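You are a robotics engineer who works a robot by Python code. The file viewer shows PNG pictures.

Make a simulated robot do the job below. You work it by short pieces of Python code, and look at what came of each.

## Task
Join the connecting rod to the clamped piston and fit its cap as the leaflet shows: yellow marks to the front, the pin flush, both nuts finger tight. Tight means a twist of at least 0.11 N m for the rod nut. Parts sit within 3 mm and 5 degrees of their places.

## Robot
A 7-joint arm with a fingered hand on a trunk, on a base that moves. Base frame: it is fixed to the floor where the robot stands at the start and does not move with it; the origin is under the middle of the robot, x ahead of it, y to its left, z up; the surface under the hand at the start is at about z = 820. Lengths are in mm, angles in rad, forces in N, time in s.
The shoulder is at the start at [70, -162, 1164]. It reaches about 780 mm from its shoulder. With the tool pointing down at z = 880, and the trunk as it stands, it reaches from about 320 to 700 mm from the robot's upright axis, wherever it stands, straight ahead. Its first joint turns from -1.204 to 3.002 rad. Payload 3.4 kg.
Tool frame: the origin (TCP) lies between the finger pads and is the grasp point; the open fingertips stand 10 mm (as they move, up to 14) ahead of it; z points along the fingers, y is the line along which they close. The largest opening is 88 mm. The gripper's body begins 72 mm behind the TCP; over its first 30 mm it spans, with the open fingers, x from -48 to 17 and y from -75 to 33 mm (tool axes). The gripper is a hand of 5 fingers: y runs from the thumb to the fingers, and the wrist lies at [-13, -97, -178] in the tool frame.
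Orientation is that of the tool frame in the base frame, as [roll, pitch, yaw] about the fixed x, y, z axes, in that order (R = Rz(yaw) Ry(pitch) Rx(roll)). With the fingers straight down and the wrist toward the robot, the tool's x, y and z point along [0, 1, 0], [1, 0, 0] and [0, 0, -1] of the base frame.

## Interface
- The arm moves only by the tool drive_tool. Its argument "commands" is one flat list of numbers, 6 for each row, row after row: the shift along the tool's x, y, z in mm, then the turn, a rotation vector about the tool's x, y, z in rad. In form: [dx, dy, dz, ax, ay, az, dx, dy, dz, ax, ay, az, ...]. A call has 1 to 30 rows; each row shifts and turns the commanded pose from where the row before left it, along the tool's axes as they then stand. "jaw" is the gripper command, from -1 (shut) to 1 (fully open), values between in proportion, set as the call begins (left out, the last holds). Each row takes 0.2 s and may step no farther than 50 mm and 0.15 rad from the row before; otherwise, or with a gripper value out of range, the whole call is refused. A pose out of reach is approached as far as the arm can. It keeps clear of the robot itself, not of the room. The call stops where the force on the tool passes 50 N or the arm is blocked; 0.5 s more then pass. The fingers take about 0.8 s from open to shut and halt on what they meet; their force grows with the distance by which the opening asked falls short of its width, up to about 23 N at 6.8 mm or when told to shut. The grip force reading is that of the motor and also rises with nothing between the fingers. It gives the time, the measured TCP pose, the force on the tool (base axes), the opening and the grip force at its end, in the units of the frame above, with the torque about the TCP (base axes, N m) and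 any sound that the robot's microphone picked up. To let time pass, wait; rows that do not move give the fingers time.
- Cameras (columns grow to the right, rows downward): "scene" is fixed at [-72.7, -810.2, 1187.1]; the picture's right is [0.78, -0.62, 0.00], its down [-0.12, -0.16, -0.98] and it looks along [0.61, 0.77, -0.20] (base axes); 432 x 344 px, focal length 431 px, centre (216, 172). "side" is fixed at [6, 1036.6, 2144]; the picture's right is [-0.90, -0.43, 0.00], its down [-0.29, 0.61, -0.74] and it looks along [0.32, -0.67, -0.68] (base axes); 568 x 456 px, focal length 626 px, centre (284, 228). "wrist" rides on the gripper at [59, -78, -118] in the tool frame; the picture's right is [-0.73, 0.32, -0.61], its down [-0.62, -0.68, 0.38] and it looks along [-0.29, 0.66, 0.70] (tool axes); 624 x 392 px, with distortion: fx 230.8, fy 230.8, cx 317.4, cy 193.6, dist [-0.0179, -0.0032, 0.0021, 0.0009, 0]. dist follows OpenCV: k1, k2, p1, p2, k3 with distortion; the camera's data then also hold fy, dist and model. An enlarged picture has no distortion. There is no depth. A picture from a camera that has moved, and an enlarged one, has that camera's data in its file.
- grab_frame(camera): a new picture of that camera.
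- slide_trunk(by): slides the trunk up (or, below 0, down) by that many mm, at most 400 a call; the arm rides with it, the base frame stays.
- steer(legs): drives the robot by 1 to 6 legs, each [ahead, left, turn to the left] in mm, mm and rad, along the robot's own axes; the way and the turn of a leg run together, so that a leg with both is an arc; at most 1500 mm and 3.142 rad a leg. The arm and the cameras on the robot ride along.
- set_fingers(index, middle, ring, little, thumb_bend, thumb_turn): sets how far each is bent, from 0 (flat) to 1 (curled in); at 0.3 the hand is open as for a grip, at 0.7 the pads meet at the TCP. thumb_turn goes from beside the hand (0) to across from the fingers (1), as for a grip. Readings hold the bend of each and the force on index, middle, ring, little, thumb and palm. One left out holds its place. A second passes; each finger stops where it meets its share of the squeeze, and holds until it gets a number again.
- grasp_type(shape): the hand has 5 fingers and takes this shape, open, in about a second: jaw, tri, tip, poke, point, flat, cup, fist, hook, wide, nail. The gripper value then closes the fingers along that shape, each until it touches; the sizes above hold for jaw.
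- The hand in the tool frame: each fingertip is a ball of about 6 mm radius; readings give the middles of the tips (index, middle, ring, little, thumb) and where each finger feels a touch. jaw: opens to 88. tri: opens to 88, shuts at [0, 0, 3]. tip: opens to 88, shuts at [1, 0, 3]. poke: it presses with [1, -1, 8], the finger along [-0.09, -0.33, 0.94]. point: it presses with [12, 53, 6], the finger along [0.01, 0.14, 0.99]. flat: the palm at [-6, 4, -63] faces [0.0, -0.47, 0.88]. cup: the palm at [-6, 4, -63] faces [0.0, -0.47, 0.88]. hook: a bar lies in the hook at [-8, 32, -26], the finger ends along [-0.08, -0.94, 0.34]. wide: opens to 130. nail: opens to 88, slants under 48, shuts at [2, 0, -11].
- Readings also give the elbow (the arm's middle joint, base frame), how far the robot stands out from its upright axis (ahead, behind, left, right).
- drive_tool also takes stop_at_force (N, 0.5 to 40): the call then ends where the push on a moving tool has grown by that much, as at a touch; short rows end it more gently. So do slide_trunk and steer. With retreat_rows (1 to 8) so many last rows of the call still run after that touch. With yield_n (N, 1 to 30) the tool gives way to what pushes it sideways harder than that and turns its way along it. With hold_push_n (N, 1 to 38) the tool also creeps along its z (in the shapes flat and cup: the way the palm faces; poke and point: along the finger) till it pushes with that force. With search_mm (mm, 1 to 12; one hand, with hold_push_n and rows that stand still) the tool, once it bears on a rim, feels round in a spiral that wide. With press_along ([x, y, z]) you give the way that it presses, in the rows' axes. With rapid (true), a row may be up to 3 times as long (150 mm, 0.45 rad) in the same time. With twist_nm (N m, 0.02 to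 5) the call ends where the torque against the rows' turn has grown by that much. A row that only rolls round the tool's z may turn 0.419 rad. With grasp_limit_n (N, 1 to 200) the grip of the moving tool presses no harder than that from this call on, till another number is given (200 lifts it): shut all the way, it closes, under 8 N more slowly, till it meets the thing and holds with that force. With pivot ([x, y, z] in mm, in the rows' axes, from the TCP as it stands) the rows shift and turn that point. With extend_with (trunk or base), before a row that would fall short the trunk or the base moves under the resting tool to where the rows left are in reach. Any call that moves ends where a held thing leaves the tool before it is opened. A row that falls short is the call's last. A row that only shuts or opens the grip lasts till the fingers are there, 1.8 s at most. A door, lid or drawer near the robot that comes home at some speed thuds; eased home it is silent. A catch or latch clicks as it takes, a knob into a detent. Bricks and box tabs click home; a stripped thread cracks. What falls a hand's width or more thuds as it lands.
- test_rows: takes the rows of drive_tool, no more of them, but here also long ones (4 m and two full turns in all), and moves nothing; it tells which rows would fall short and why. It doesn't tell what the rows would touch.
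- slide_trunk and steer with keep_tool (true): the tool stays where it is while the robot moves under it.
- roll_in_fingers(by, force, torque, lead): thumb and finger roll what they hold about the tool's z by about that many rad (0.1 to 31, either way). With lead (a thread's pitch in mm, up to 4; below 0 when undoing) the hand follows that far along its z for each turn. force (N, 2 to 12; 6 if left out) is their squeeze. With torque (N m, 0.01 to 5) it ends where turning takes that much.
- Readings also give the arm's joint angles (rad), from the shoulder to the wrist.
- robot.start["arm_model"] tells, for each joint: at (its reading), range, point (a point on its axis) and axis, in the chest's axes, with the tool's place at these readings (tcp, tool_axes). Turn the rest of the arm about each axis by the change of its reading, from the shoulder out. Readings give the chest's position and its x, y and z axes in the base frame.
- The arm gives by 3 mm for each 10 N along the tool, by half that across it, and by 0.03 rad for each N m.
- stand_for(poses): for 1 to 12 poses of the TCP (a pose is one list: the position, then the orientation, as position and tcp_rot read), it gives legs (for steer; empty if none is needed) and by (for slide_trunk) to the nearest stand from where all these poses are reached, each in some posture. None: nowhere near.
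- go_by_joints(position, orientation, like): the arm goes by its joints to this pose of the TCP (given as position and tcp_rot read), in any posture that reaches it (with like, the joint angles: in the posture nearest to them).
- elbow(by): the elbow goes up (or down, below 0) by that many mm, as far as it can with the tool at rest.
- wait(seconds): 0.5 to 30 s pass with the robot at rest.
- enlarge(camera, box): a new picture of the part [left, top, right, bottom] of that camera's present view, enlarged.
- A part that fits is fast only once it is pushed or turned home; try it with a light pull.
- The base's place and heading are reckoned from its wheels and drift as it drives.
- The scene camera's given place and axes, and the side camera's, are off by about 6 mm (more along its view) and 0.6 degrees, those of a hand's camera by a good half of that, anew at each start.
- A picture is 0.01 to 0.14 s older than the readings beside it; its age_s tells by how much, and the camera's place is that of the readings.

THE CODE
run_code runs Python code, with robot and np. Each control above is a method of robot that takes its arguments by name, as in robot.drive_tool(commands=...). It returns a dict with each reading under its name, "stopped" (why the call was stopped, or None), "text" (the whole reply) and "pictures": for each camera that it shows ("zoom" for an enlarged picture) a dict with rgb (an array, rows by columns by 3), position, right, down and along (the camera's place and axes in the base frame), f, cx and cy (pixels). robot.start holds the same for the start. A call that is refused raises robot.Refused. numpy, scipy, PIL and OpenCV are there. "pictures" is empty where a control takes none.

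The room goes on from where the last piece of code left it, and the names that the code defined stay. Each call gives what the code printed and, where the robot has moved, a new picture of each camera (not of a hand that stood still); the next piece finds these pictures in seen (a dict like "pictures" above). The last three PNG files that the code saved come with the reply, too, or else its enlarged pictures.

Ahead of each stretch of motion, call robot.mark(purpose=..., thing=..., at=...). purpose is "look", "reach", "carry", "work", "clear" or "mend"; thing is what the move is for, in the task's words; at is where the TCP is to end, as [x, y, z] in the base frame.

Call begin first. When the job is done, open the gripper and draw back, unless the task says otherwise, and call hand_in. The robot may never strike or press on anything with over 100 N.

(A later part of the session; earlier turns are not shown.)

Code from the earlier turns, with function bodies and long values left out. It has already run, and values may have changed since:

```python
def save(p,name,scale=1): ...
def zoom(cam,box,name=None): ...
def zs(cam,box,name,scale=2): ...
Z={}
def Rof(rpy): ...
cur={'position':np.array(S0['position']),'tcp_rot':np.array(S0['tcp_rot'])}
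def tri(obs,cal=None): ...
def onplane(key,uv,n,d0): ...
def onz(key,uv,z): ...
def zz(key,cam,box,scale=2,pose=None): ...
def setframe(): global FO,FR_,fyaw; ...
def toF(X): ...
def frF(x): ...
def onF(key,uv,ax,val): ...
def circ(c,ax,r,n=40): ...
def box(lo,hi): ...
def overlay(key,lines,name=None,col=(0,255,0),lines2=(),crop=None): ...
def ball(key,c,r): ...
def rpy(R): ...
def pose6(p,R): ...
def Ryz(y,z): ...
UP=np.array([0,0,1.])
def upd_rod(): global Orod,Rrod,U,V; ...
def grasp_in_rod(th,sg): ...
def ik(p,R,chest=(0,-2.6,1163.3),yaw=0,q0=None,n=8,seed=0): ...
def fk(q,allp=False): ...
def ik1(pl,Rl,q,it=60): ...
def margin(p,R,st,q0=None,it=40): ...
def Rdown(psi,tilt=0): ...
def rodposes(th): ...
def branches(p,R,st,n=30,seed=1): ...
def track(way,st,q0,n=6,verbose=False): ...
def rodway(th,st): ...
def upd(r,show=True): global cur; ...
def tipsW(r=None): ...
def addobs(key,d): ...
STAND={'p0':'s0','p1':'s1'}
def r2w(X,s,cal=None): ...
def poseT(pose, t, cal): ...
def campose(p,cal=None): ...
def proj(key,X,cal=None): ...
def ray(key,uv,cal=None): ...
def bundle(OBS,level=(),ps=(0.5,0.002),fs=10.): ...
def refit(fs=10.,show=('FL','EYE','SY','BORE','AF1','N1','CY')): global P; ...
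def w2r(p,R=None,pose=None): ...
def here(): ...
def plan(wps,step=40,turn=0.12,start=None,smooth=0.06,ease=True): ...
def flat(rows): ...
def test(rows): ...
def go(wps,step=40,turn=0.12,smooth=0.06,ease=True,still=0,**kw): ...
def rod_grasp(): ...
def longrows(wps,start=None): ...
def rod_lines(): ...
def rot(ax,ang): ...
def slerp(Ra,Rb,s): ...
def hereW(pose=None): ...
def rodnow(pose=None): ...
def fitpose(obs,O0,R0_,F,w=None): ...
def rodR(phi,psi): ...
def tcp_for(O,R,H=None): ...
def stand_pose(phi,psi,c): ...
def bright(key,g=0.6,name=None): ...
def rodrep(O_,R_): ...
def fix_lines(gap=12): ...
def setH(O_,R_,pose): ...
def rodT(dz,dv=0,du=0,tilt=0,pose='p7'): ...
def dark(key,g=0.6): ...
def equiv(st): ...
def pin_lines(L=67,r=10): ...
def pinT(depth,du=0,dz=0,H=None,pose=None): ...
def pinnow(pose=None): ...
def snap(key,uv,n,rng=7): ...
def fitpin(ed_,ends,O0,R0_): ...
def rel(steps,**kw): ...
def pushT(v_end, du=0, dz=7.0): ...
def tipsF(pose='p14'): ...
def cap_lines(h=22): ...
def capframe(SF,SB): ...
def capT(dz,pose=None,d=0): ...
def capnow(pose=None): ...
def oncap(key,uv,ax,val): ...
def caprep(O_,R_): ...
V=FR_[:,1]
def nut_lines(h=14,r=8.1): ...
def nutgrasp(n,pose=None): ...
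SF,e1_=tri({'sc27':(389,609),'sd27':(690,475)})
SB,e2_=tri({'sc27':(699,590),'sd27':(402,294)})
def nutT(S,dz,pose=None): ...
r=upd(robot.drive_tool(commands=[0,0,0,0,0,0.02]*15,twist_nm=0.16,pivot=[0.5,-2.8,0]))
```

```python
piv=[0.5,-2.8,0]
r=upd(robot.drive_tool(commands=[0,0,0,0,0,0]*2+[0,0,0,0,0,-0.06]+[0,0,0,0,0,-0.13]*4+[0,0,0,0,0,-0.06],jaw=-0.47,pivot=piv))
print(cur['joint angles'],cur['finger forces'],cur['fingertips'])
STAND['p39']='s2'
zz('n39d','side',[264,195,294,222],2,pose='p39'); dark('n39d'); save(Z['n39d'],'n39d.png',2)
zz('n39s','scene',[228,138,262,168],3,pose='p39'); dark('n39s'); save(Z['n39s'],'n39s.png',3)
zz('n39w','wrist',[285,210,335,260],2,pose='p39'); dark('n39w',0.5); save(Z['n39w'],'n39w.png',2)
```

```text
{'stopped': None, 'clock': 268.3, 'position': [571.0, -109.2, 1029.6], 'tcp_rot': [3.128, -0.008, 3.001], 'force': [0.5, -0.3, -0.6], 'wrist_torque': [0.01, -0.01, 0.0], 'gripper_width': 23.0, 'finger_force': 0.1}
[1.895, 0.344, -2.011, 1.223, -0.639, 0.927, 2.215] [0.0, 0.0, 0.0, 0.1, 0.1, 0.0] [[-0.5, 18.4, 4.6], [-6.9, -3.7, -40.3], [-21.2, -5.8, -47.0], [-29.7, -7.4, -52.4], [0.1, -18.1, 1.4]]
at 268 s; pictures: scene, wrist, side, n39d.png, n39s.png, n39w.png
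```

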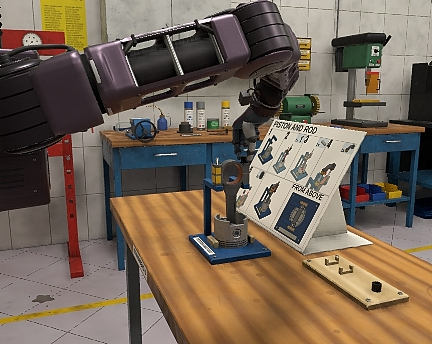

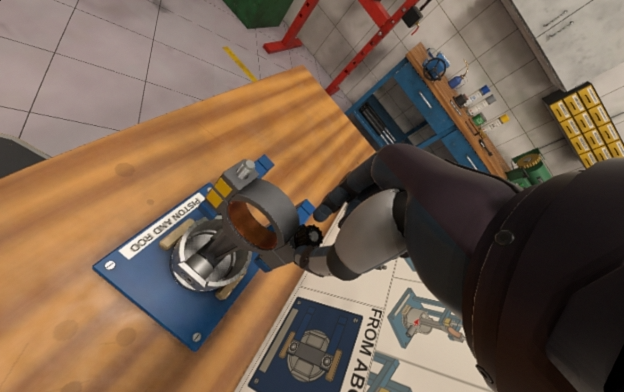

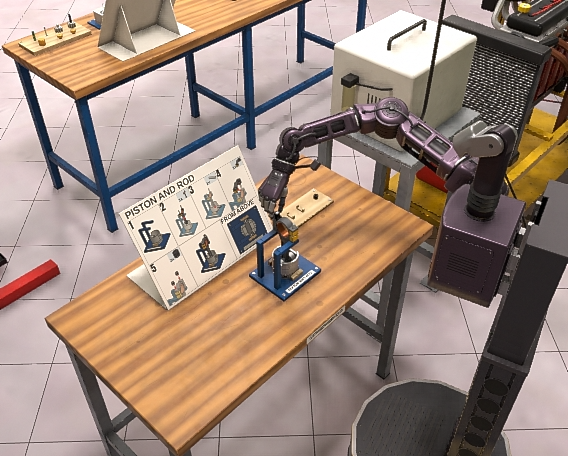

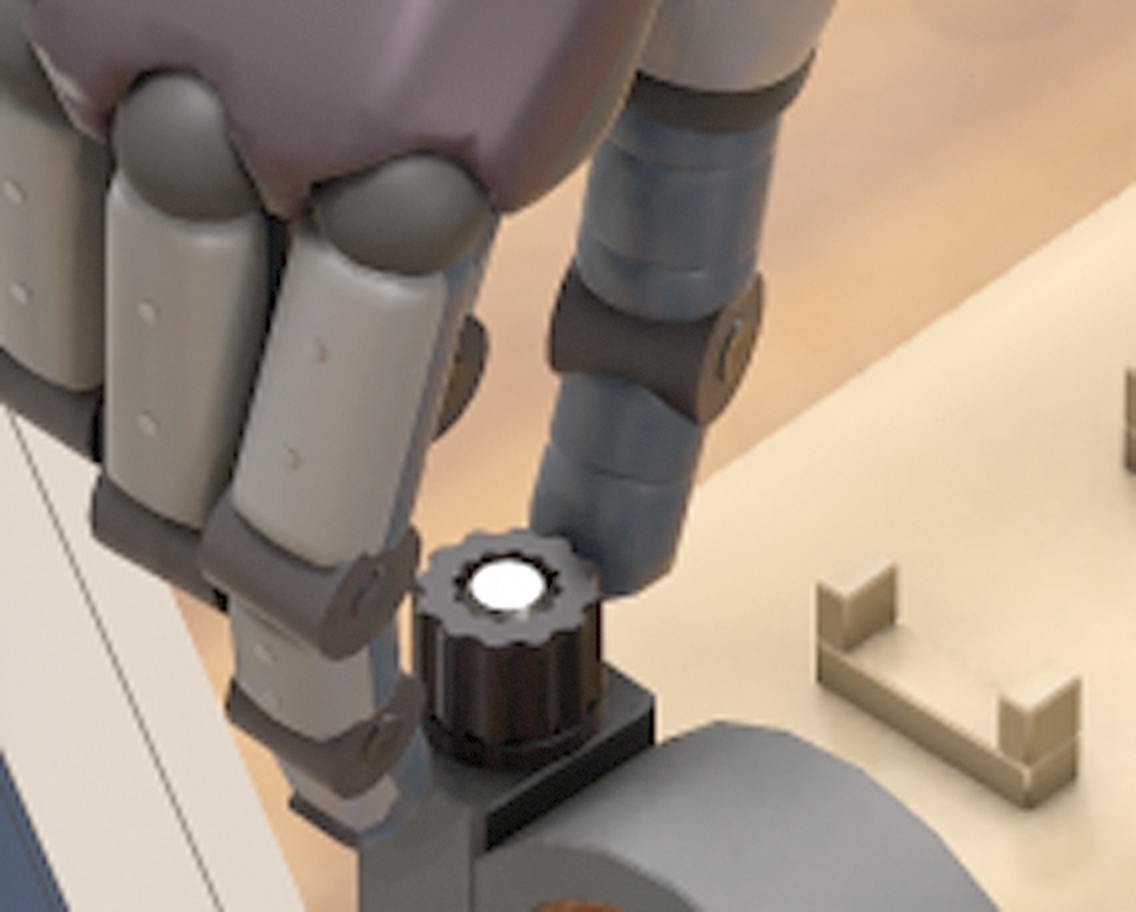

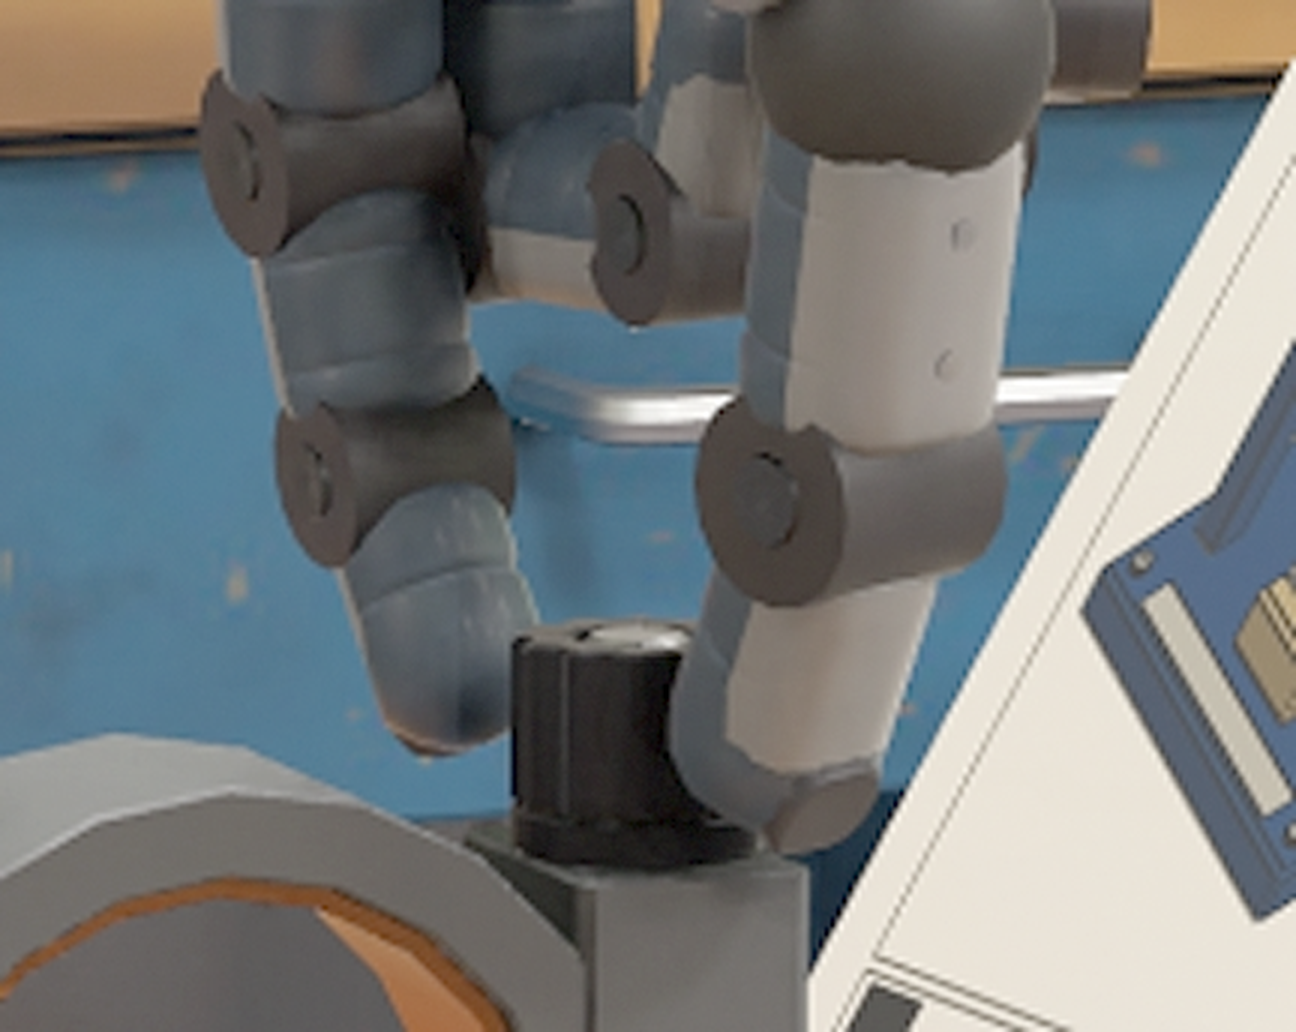

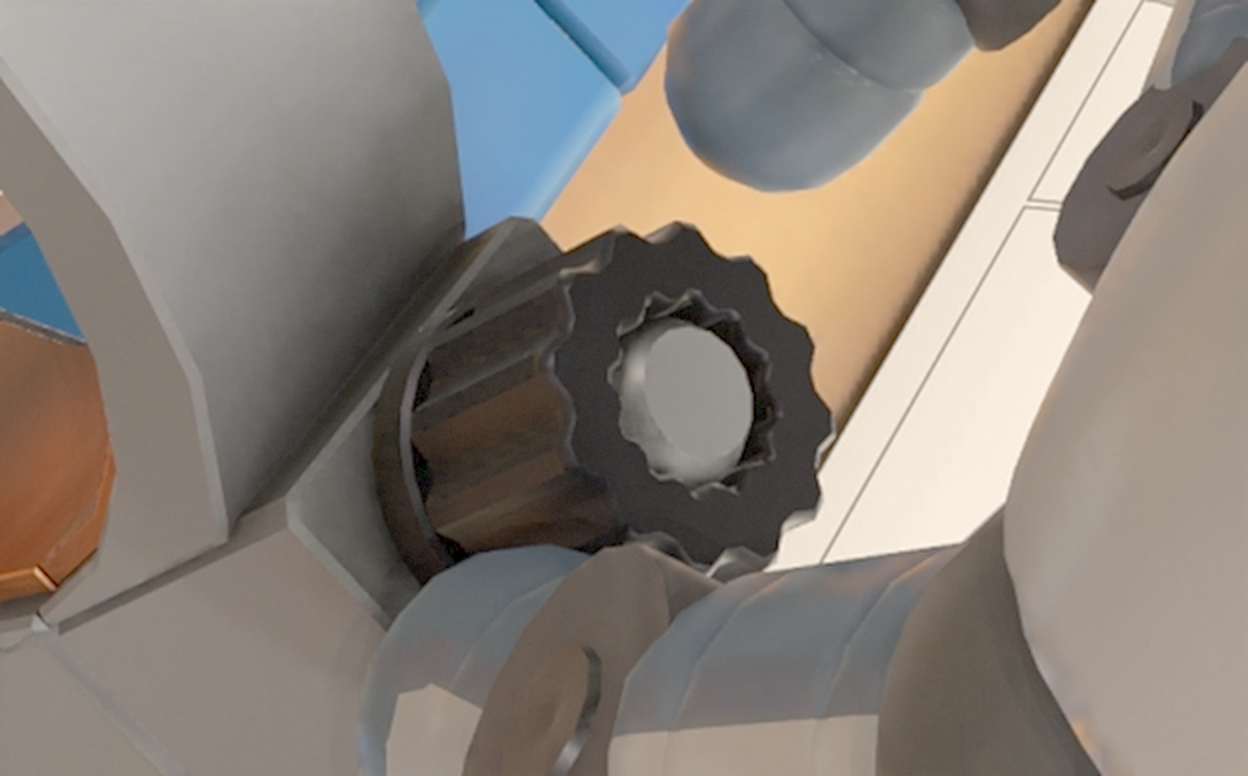

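```python
r=upd(robot.drive_tool(commands=[0,0,0,0,0,0]*2,jaw=-1))
print(cur['finger forces'],cur['touch'],cur.get('mean force'))
r=upd(robot.drive_tool(commands=[0,0,0,0,0,0.025]*22,twist_nm=0.16,pivot=piv))
print(r['text'])
STAND['p40']='s2'
zz('n40d','side',[264,195,294,222],2,pose='p40'); dark('n40d'); save(Z['n40d'],'n40d.png',2)
zz('n40w','wrist',[285,210,335,260],2,pose='p40'); dark('n40w',0.5); save(Z['n40w'],'n40w.png',2)
```

```text
{'stopped': None, 'clock': 269.8, 'position': [569.0, -108.4, 1029.1], 'tcp_rot': [3.13, -0.009, 2.997], 'force': [-1.2, 1.3, 1.1], 'wrist_torque': [-0.01, 0.0, 0.0], 'gripper_width': 7.3, 'finger_force': 22.6}
[23.9, 0.1, 0.0, 0.0, 23.3, 0.0] [[1.5, 3.9, 3.0], None, None, None, [0.0, -12.0, 2.0]] [0.01, 0.05, -0.1]
{'stopped': 'stopped in row 12: the held thing left the tool; the commanded pose is now the measured one', 'clock': 273.5, 'position': [571.1, -105.2, 1031.1], 'tcp_rot': [3.132, -0.008, 2.714], 'force': [-1.4, 5.6, 0.8], 'wrist_torque': [0.07, -0.01, -0.04], 'gripper_width': 8.6, 'finger_force': 23.2}
clock: 273.5
position: [571.1, -105.2, 1031.1]
tcp_rot: [3.132, -0.008, 2.714]
force: [-1.4, 5.6, 0.8]
wrist_torque: [0.07, -0.01, -0.04]
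gripper_width: 8.6
finger_force: 23.2
shape: tip
bend: [0.75, 1.0, 1.0, 1.0, 0.77, 1.0]
finger forces: [0.1, 0.0, 0.1, 0.0, 0.1, 0.0]
fingertips: [[4.0, -6.1, -1.6], [-6.9, -2.3, -50.3], [-20.4, -3.0, -55.0], [-32.0, -5.3, -59.6], [9.7, 6.4, -4.9]]
joint angles: [2.016, 0.347, -2.166, 1.395, -0.695, 0.668, 2.567]
elbow: [343.9, -362.5, 1275.6]
joints allow a turn about the tool's z of: [0.349, -0.698]
trunk travel left (down, up): [-647.0, 293.0]
robot x, y, heading: [9.6, -99.9, -0.051]
stands out: [614.0, 261.0, 261.0, 321.0]
chest position: [12.5, -98.7, 1160.9]
chest axes: [[0.9987, -0.0519, -0.0007], [0.0519, 0.9987, 0.0001], [0.0007, -0.0002, 1.0]]
stopped in row 12: the held thing left the tool; the commanded pose is now the measured one
at 274 s; pictures: scene, wrist, side, n40d.png, n40w.png
```

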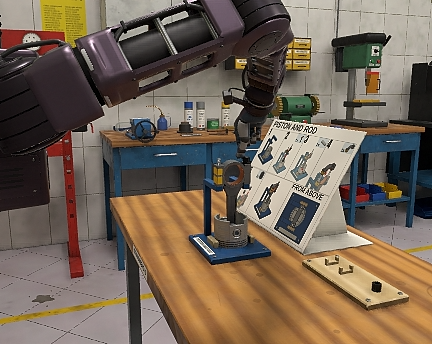

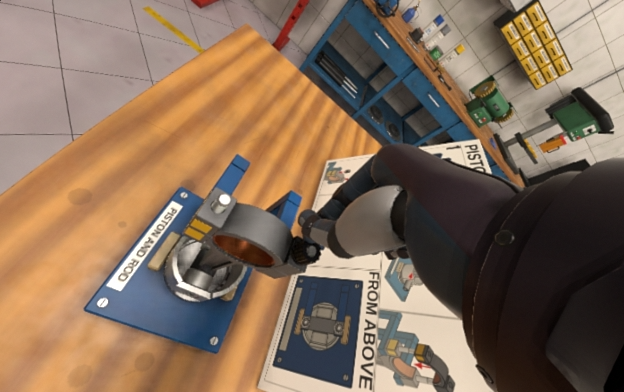

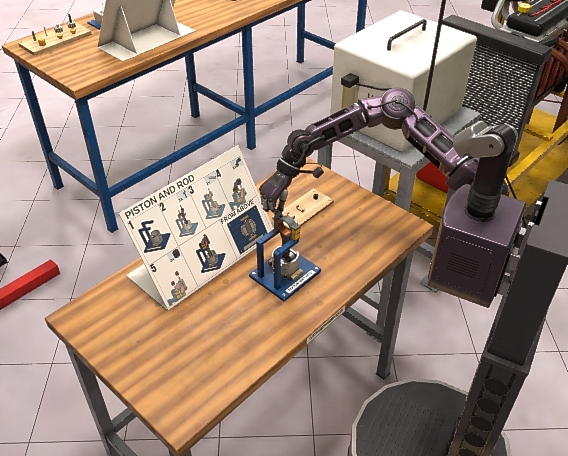

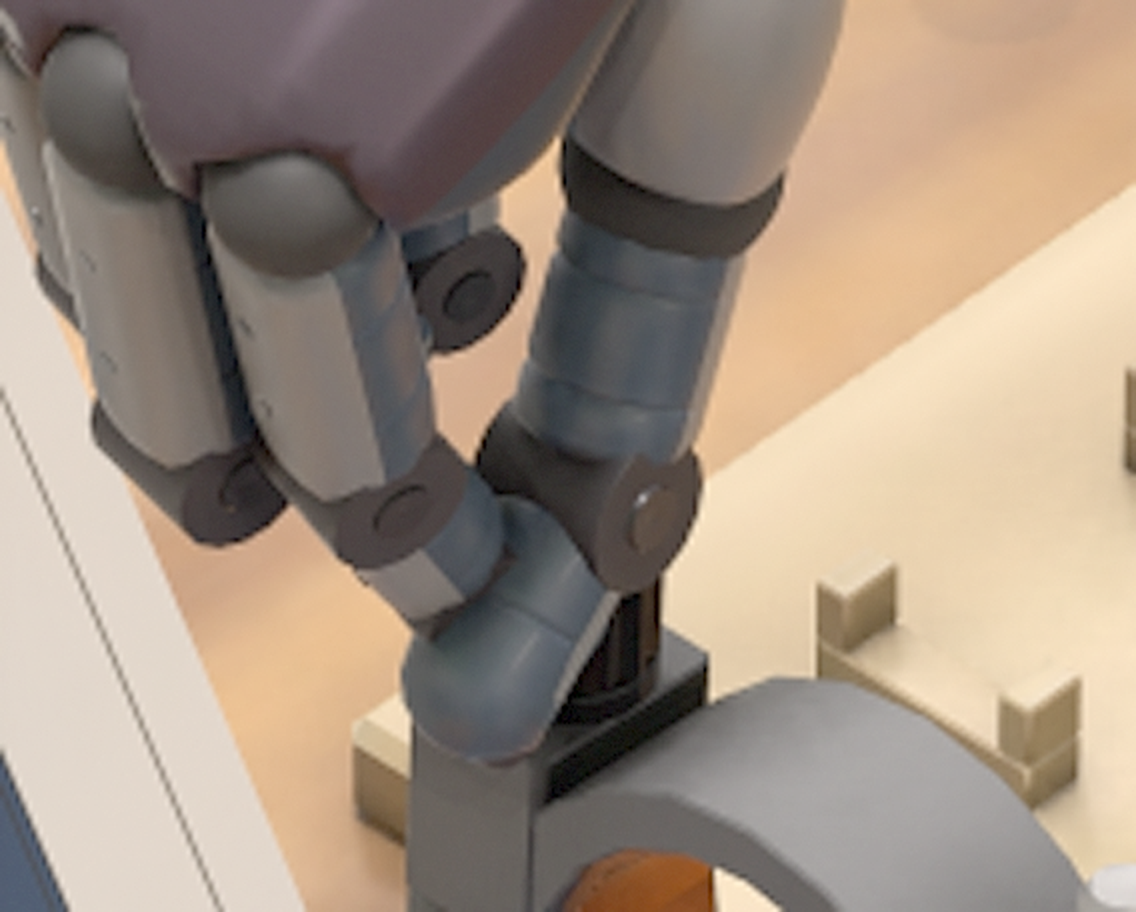

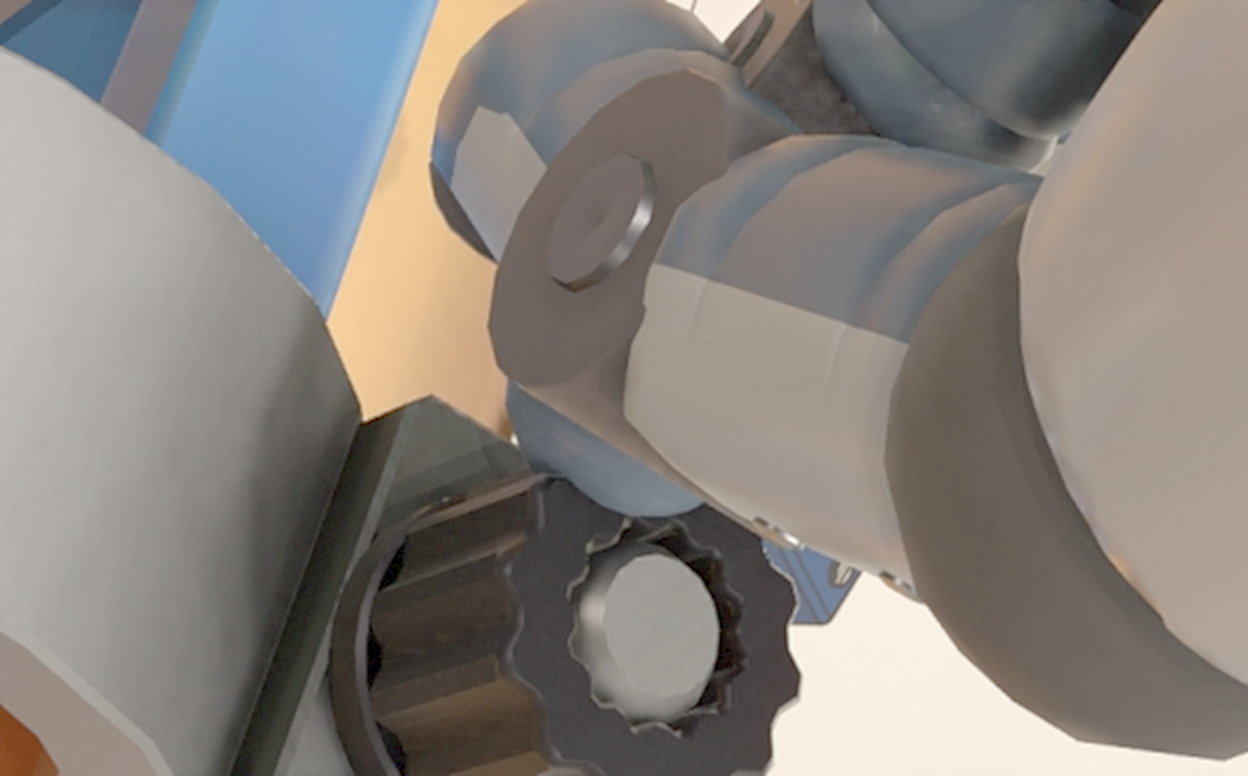

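```python
zz('m1','scene',[205,140,262,195],3,pose='p40'); dark('m1',0.7); save(Z['m1'],'m1.png',3)
zz('m2','side',[255,190,320,275],2,pose='p40'); dark('m2',0.7); save(Z['m2'],'m2.png',2)
zz('m3','wrist',[140,140,380,330],2,pose='p40'); dark('m3',0.7); save(Z['m3'],'m3.png',2)
print(list(Z.keys()))
```

```text
['sd_fix', 'sc_fix', 'wr_fix', 'sd_tray', 'sc_tray', 'wr_tray', 'sd_cap', 'sc_cap', 'wr_cap', 'sd_rod', 'sc_rod', 'wr_rod', 'sd_pis', 'sc_pis', 'wr_pis', 'sc_hand', 'sd_hand', 'sc_all', 'wr_tips', 'w1_fix', 'w1_rod', 'w1_tray', 'sc1_hand', 'sd1_hand', 'w2_rod', 'w2_fix', 'sc2_hand', 'w3_rod', 'sc3', 'w4_rod', 'sc4', 'w5_rod', 'sc5', 'w6_rod', 'w7_rod', 'sc7', 'sd7', 'sc7a', 'sc7b', 'w7_fix', 'sd7b', 'sd8b', 'sc8b', 'w8', 'sc9', 'w9', 'sc9a', 'sc10', 'sd10', 'w10', 'w11_fix', 'w11_tray', 'w12', 'sc12', 'w13', 'sc13', 'w14', 'sc14', 'sd14', 'w15', 'sc15', 'sc16', 'w17', 'sd17', 'w18', 'sd18', 'w18b', 'sc18', 'w19b', 'sc19', 'w20', 'sc20', 'sc20b', 'sc21', 'sc22', 'w22', 'w23', 'sc23', 'w24', 'sc24', 'sd24', 'sc24b', 'sd24b', 'w24b', 'sc25b', 'sd25b', 'sc26', 'sc27', 'sd27', 'w28', 'sc28', 'sd28', 'w29', 'sc29', 'sd29', 'w30', 'sc30', 'sd30', 'n31s', 'n31d', 'n31w', 'n32s', 'n32d', 'n33s', 'n33d', 'n34s', 'n34d', 'n35s', 'n35d', 'n36s', 'n36d', 'n37s', 'n37d', 'n37w', 'n38d', 'n38w', 'n39d', 'n39s', 'n39w', 'n40d', 'n40w', 'm1', 'm2', 'm3']
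at 274 s; pictures: m1.png, m2.png, m3.png
```

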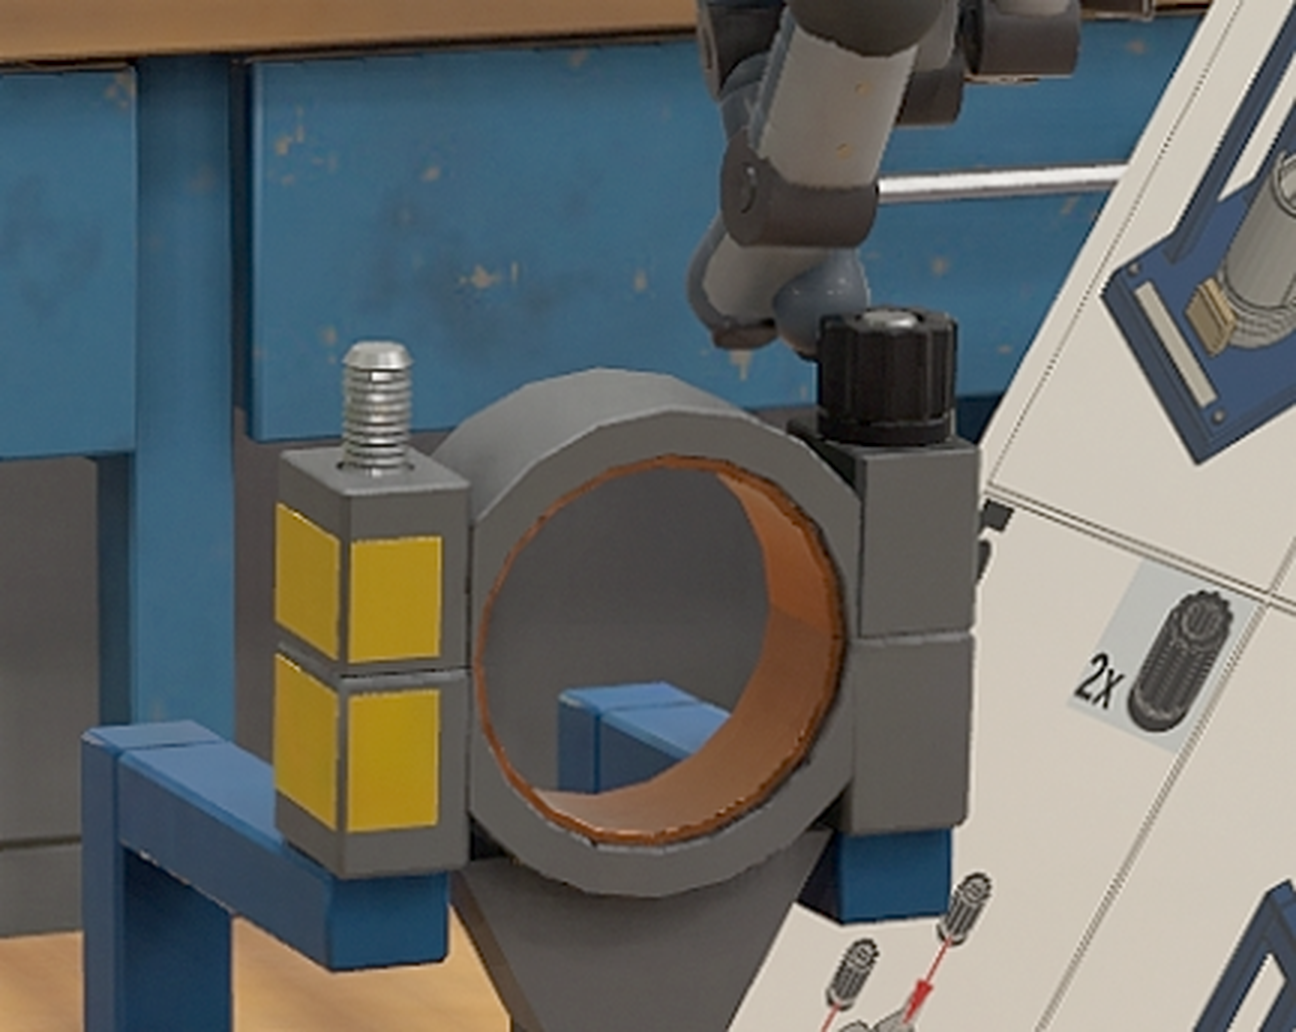

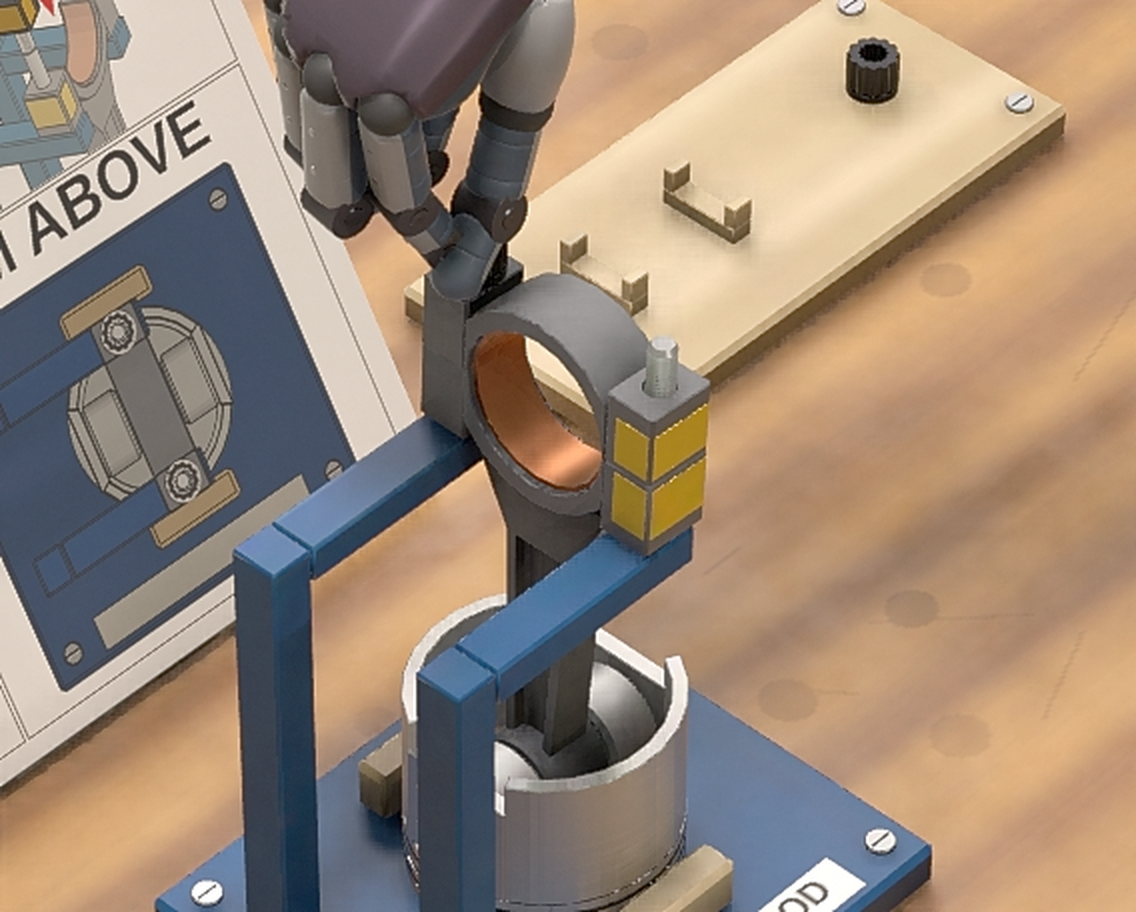

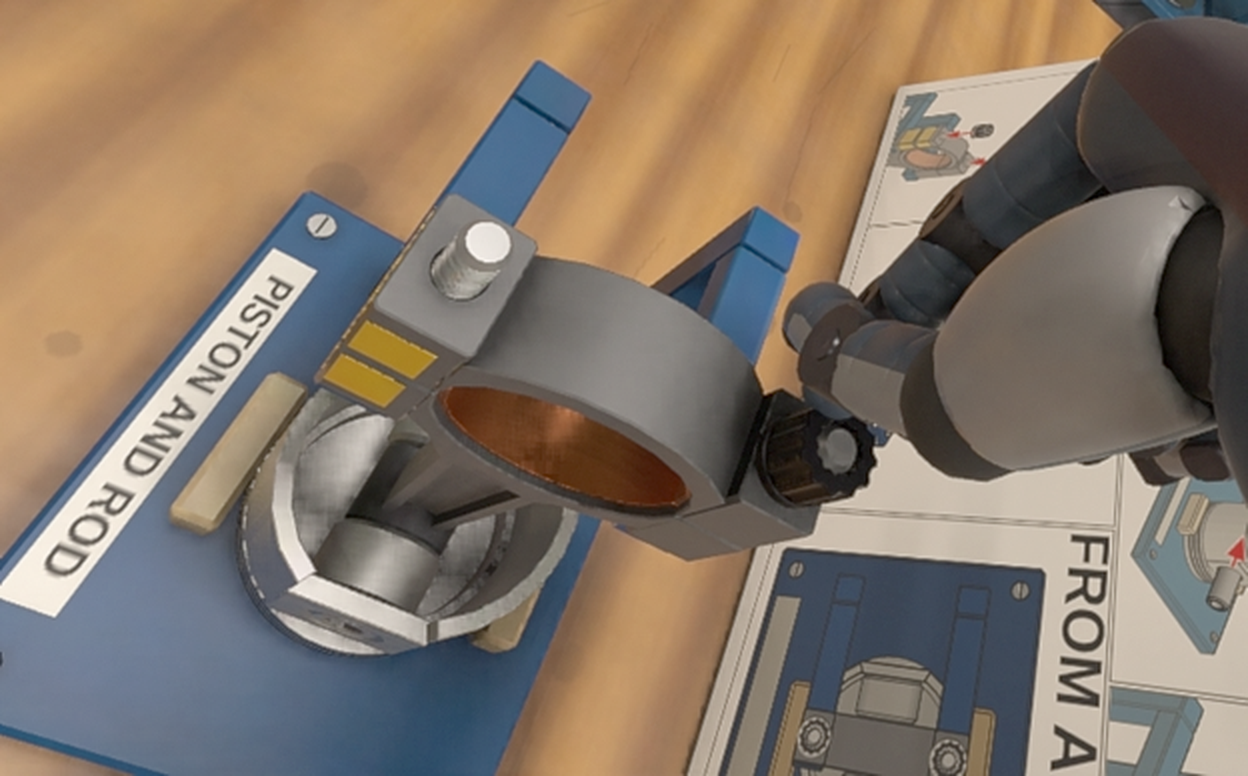

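```python
robot.mark(purpose='mend',thing='rod nut',at=[572,-102,1048])
r=rel([V*2.0+UP*0.5,V*1.8+UP*2.0,V*0.5+UP*6,UP*8.5])
STAND['p41']='s2'
zz('m4','scene',[205,140,262,195],3,pose='p41'); dark('m4',0.7); save(Z['m4'],'m4.png',3)
zz('m5','side',[262,195,312,250],2,pose='p41'); dark('m5',0.7); save(Z['m5'],'m5.png',2)
zz('m6','wrist',[140,140,380,330],2,pose='p41'); dark('m6',0.7); save(Z['m6'],'m6.png',2)
print(cur['text'])
```

```text
{'stopped': None, 'clock': 275.5, 'position': [572.5, -103.5, 1047.0], 'tcp_rot': [3.134, -0.01, 2.716], 'force': [-0.7, -0.5, -0.7], 'wrist_torque': [0.01, -0.01, -0.03], 'gripper_width': 3.9, 'finger_force': 0.0}
mean None ff [0.0, 0.0, 0.0, 0.1, 0.0, 0.0]
clock: 275.5
position: [572.5, -103.5, 1047.0]
tcp_rot: [3.134, -0.01, 2.716]
force: [-0.7, -0.5, -0.7]
wrist_torque: [0.01, -0.01, -0.03]
gripper_width: 3.9
finger_force: 0.0
shape: tip
bend: [0.75, 0.98, 0.99, 1.0, 0.86, 0.99]
finger forces: [0.0, 0.0, 0.0, 0.1, 0.0, 0.0]
fingertips: [[3.7, -7.6, -3.0], [-6.8, -2.9, -46.3], [-21.6, -5.6, -51.6], [-29.6, -5.6, -56.9], [11.2, 9.9, -5.6]]
joint angles: [2.039, 0.335, -2.152, 1.368, -0.679, 0.709, 2.573]
elbow: [343.4, -357.5, 1282.0]
joints allow a turn about the tool's z of: [0.349, -0.698]
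trunk travel left (down, up): [-647.0, 293.0]
robot x, y, heading: [9.6, -99.9, -0.051]
stands out: [615.0, 261.0, 261.0, 318.0]
chest position: [13.7, -101.5, 1160.2]
chest axes: [[0.9987, -0.0518, -0.0011], [0.0518, 0.9987, 0.0012], [0.001, -0.0012, 1.0]]
at 276 s; pictures: scene, wrist, side, m4.png, m5.png, m6.png
```

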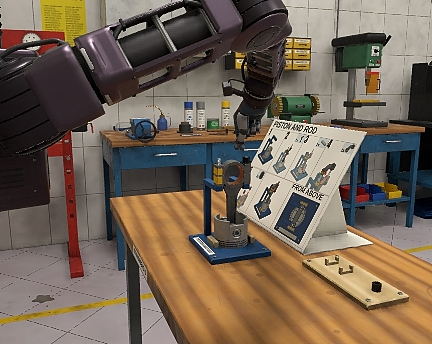

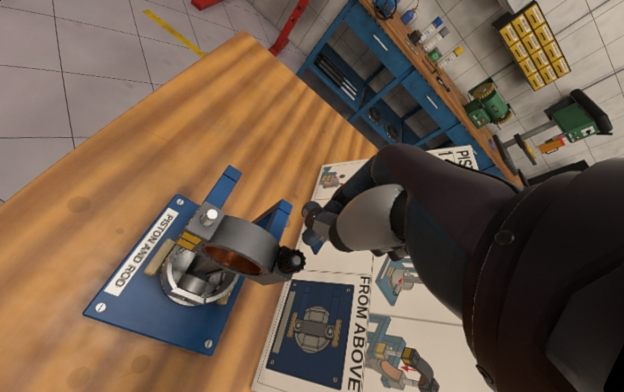

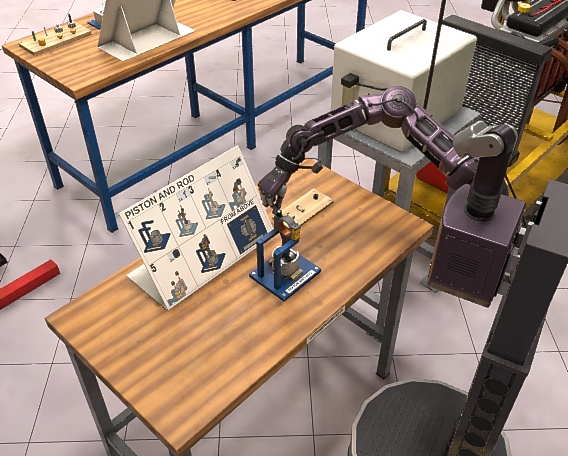

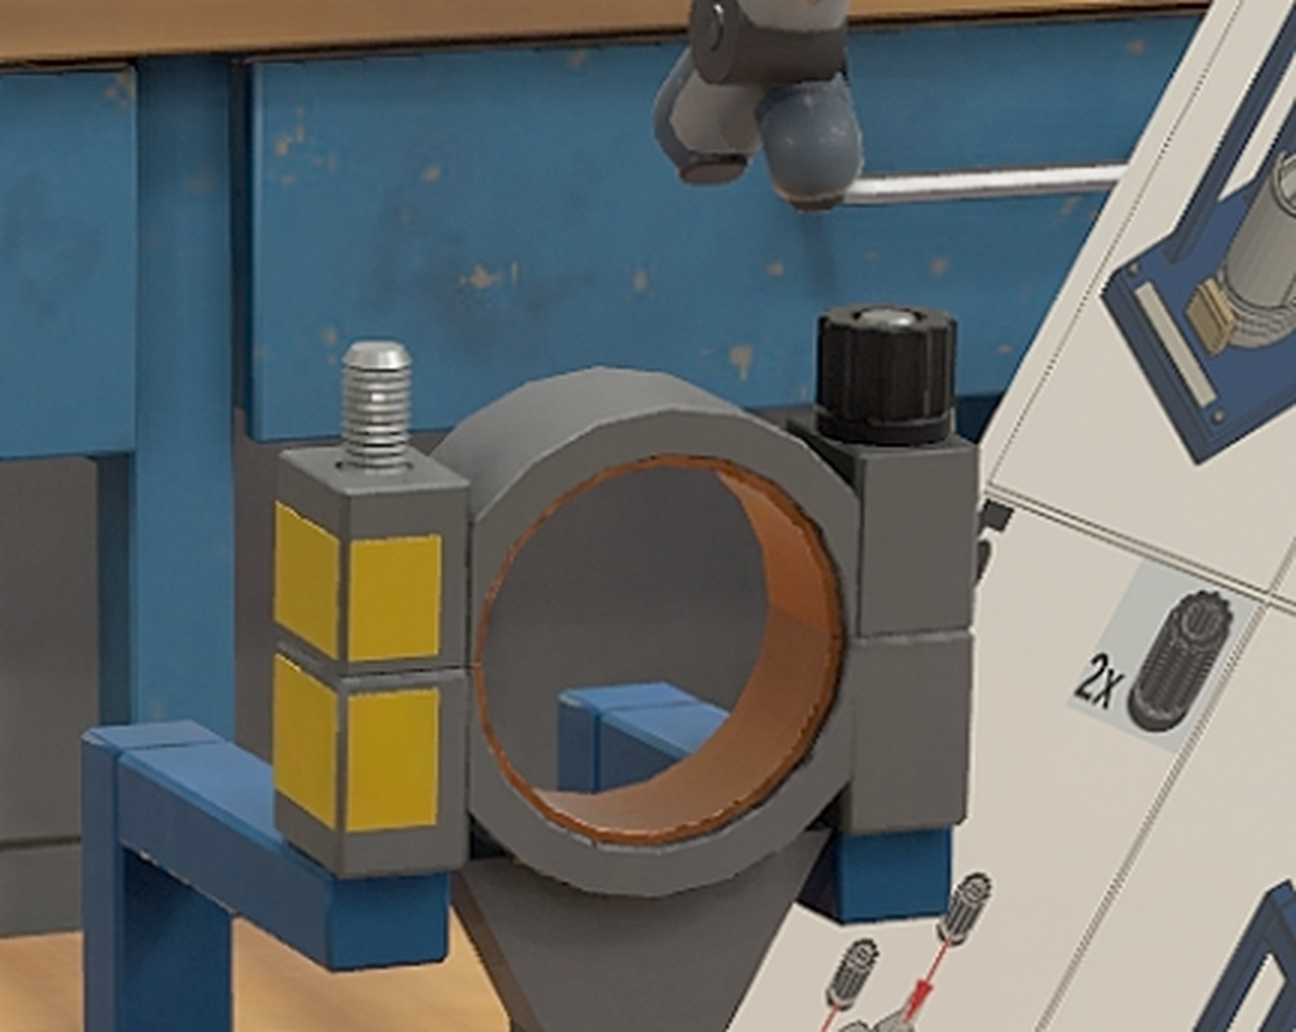

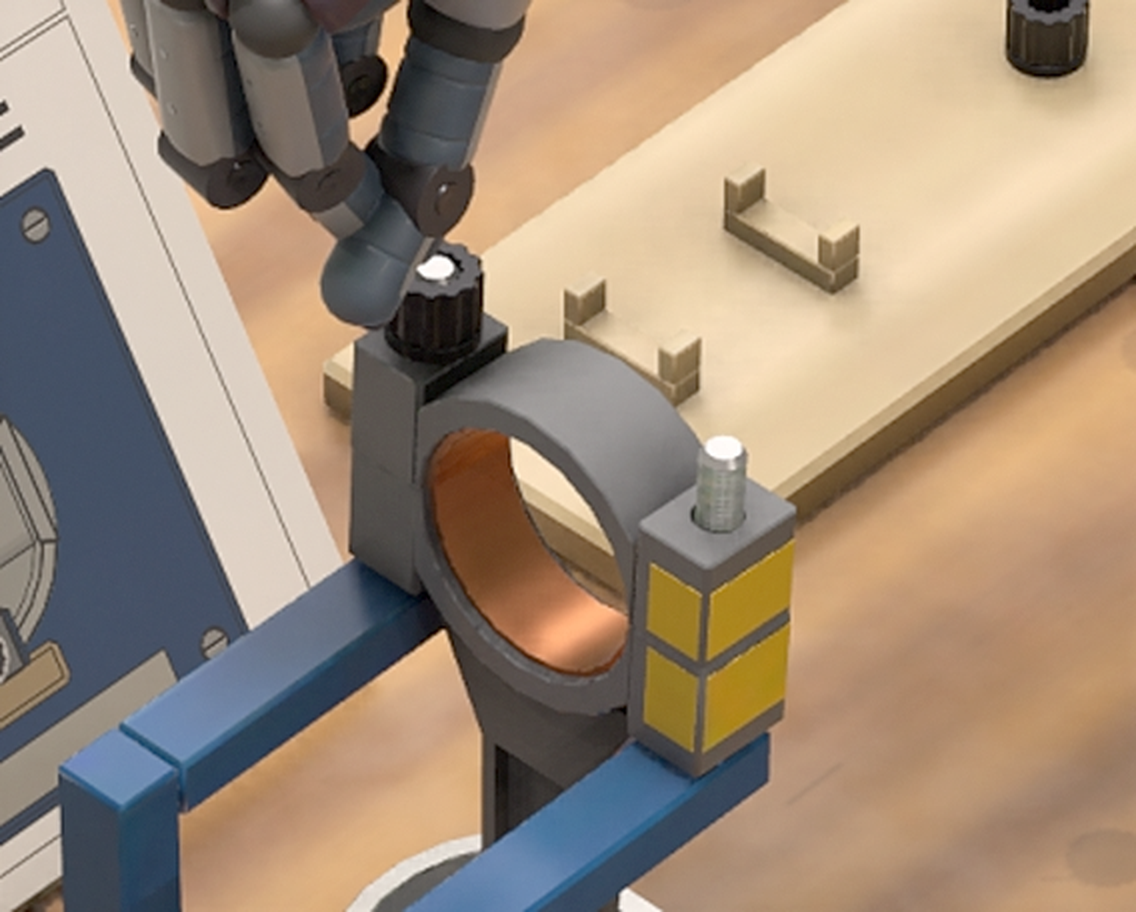

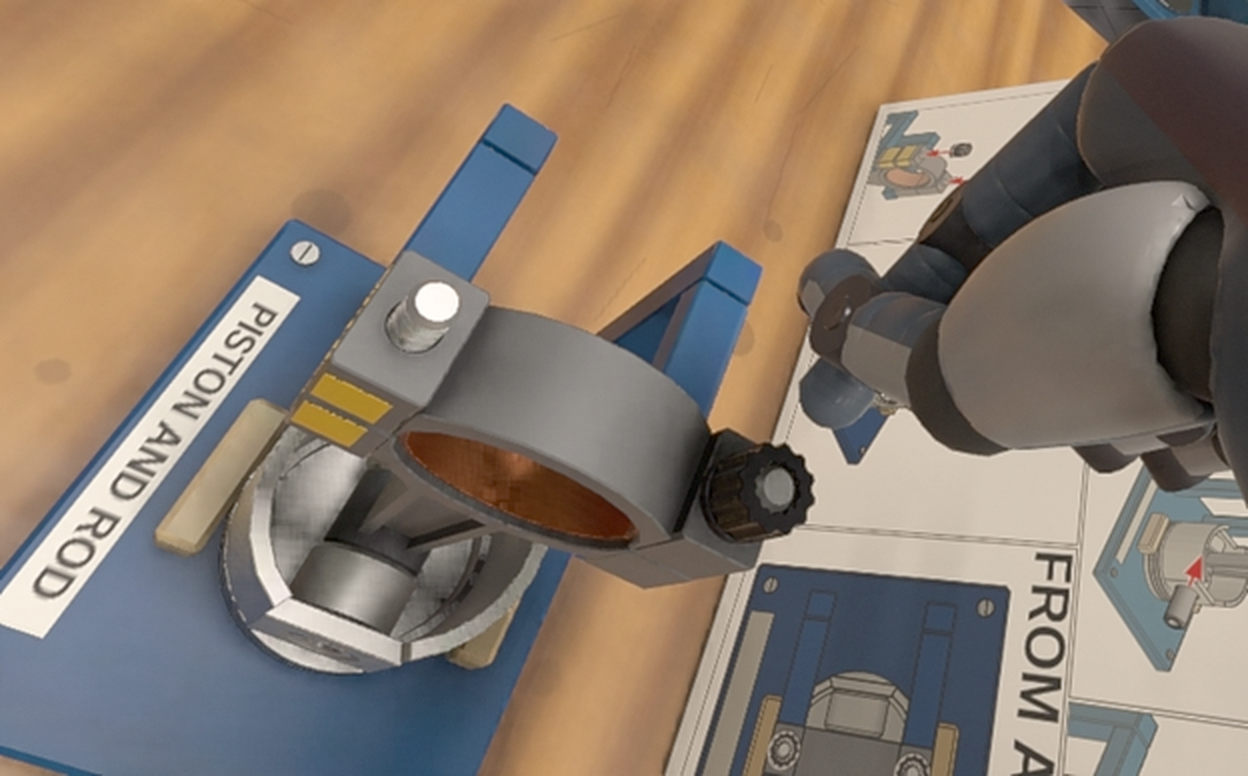

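```python
Xb,e=tri({'m4':(887,316),'m5':(435,266)}); print('back',((Xb-SB)@FR_).round(2),e)
Xf,e=tri({'m4':(377,347),'m5':(723,446)}); print('front',((Xf-SF)@FR_).round(2),e)
zz('m7','scene',[222,215,258,245],3,pose='p41'); dark('m7',0.7); save(Z['m7'],'m7.png',3)
zz('m8','side',[272,245,308,281],2,pose='p41'); dark('m8',0.6); save(Z['m8'],'m8.png',2)
zz('m9','wrist',[270,238,315,283],2,pose='p41'); dark('m9',0.5); save(Z['m9'],'m9.png',2)
```

```text
back [ 0.55 -8.4   0.36] [0.198 0.198]
front [ 0.57 -8.42  0.39] [0.197 0.197]
at 276 s; pictures: m7.png, m8.png, m9.png
```

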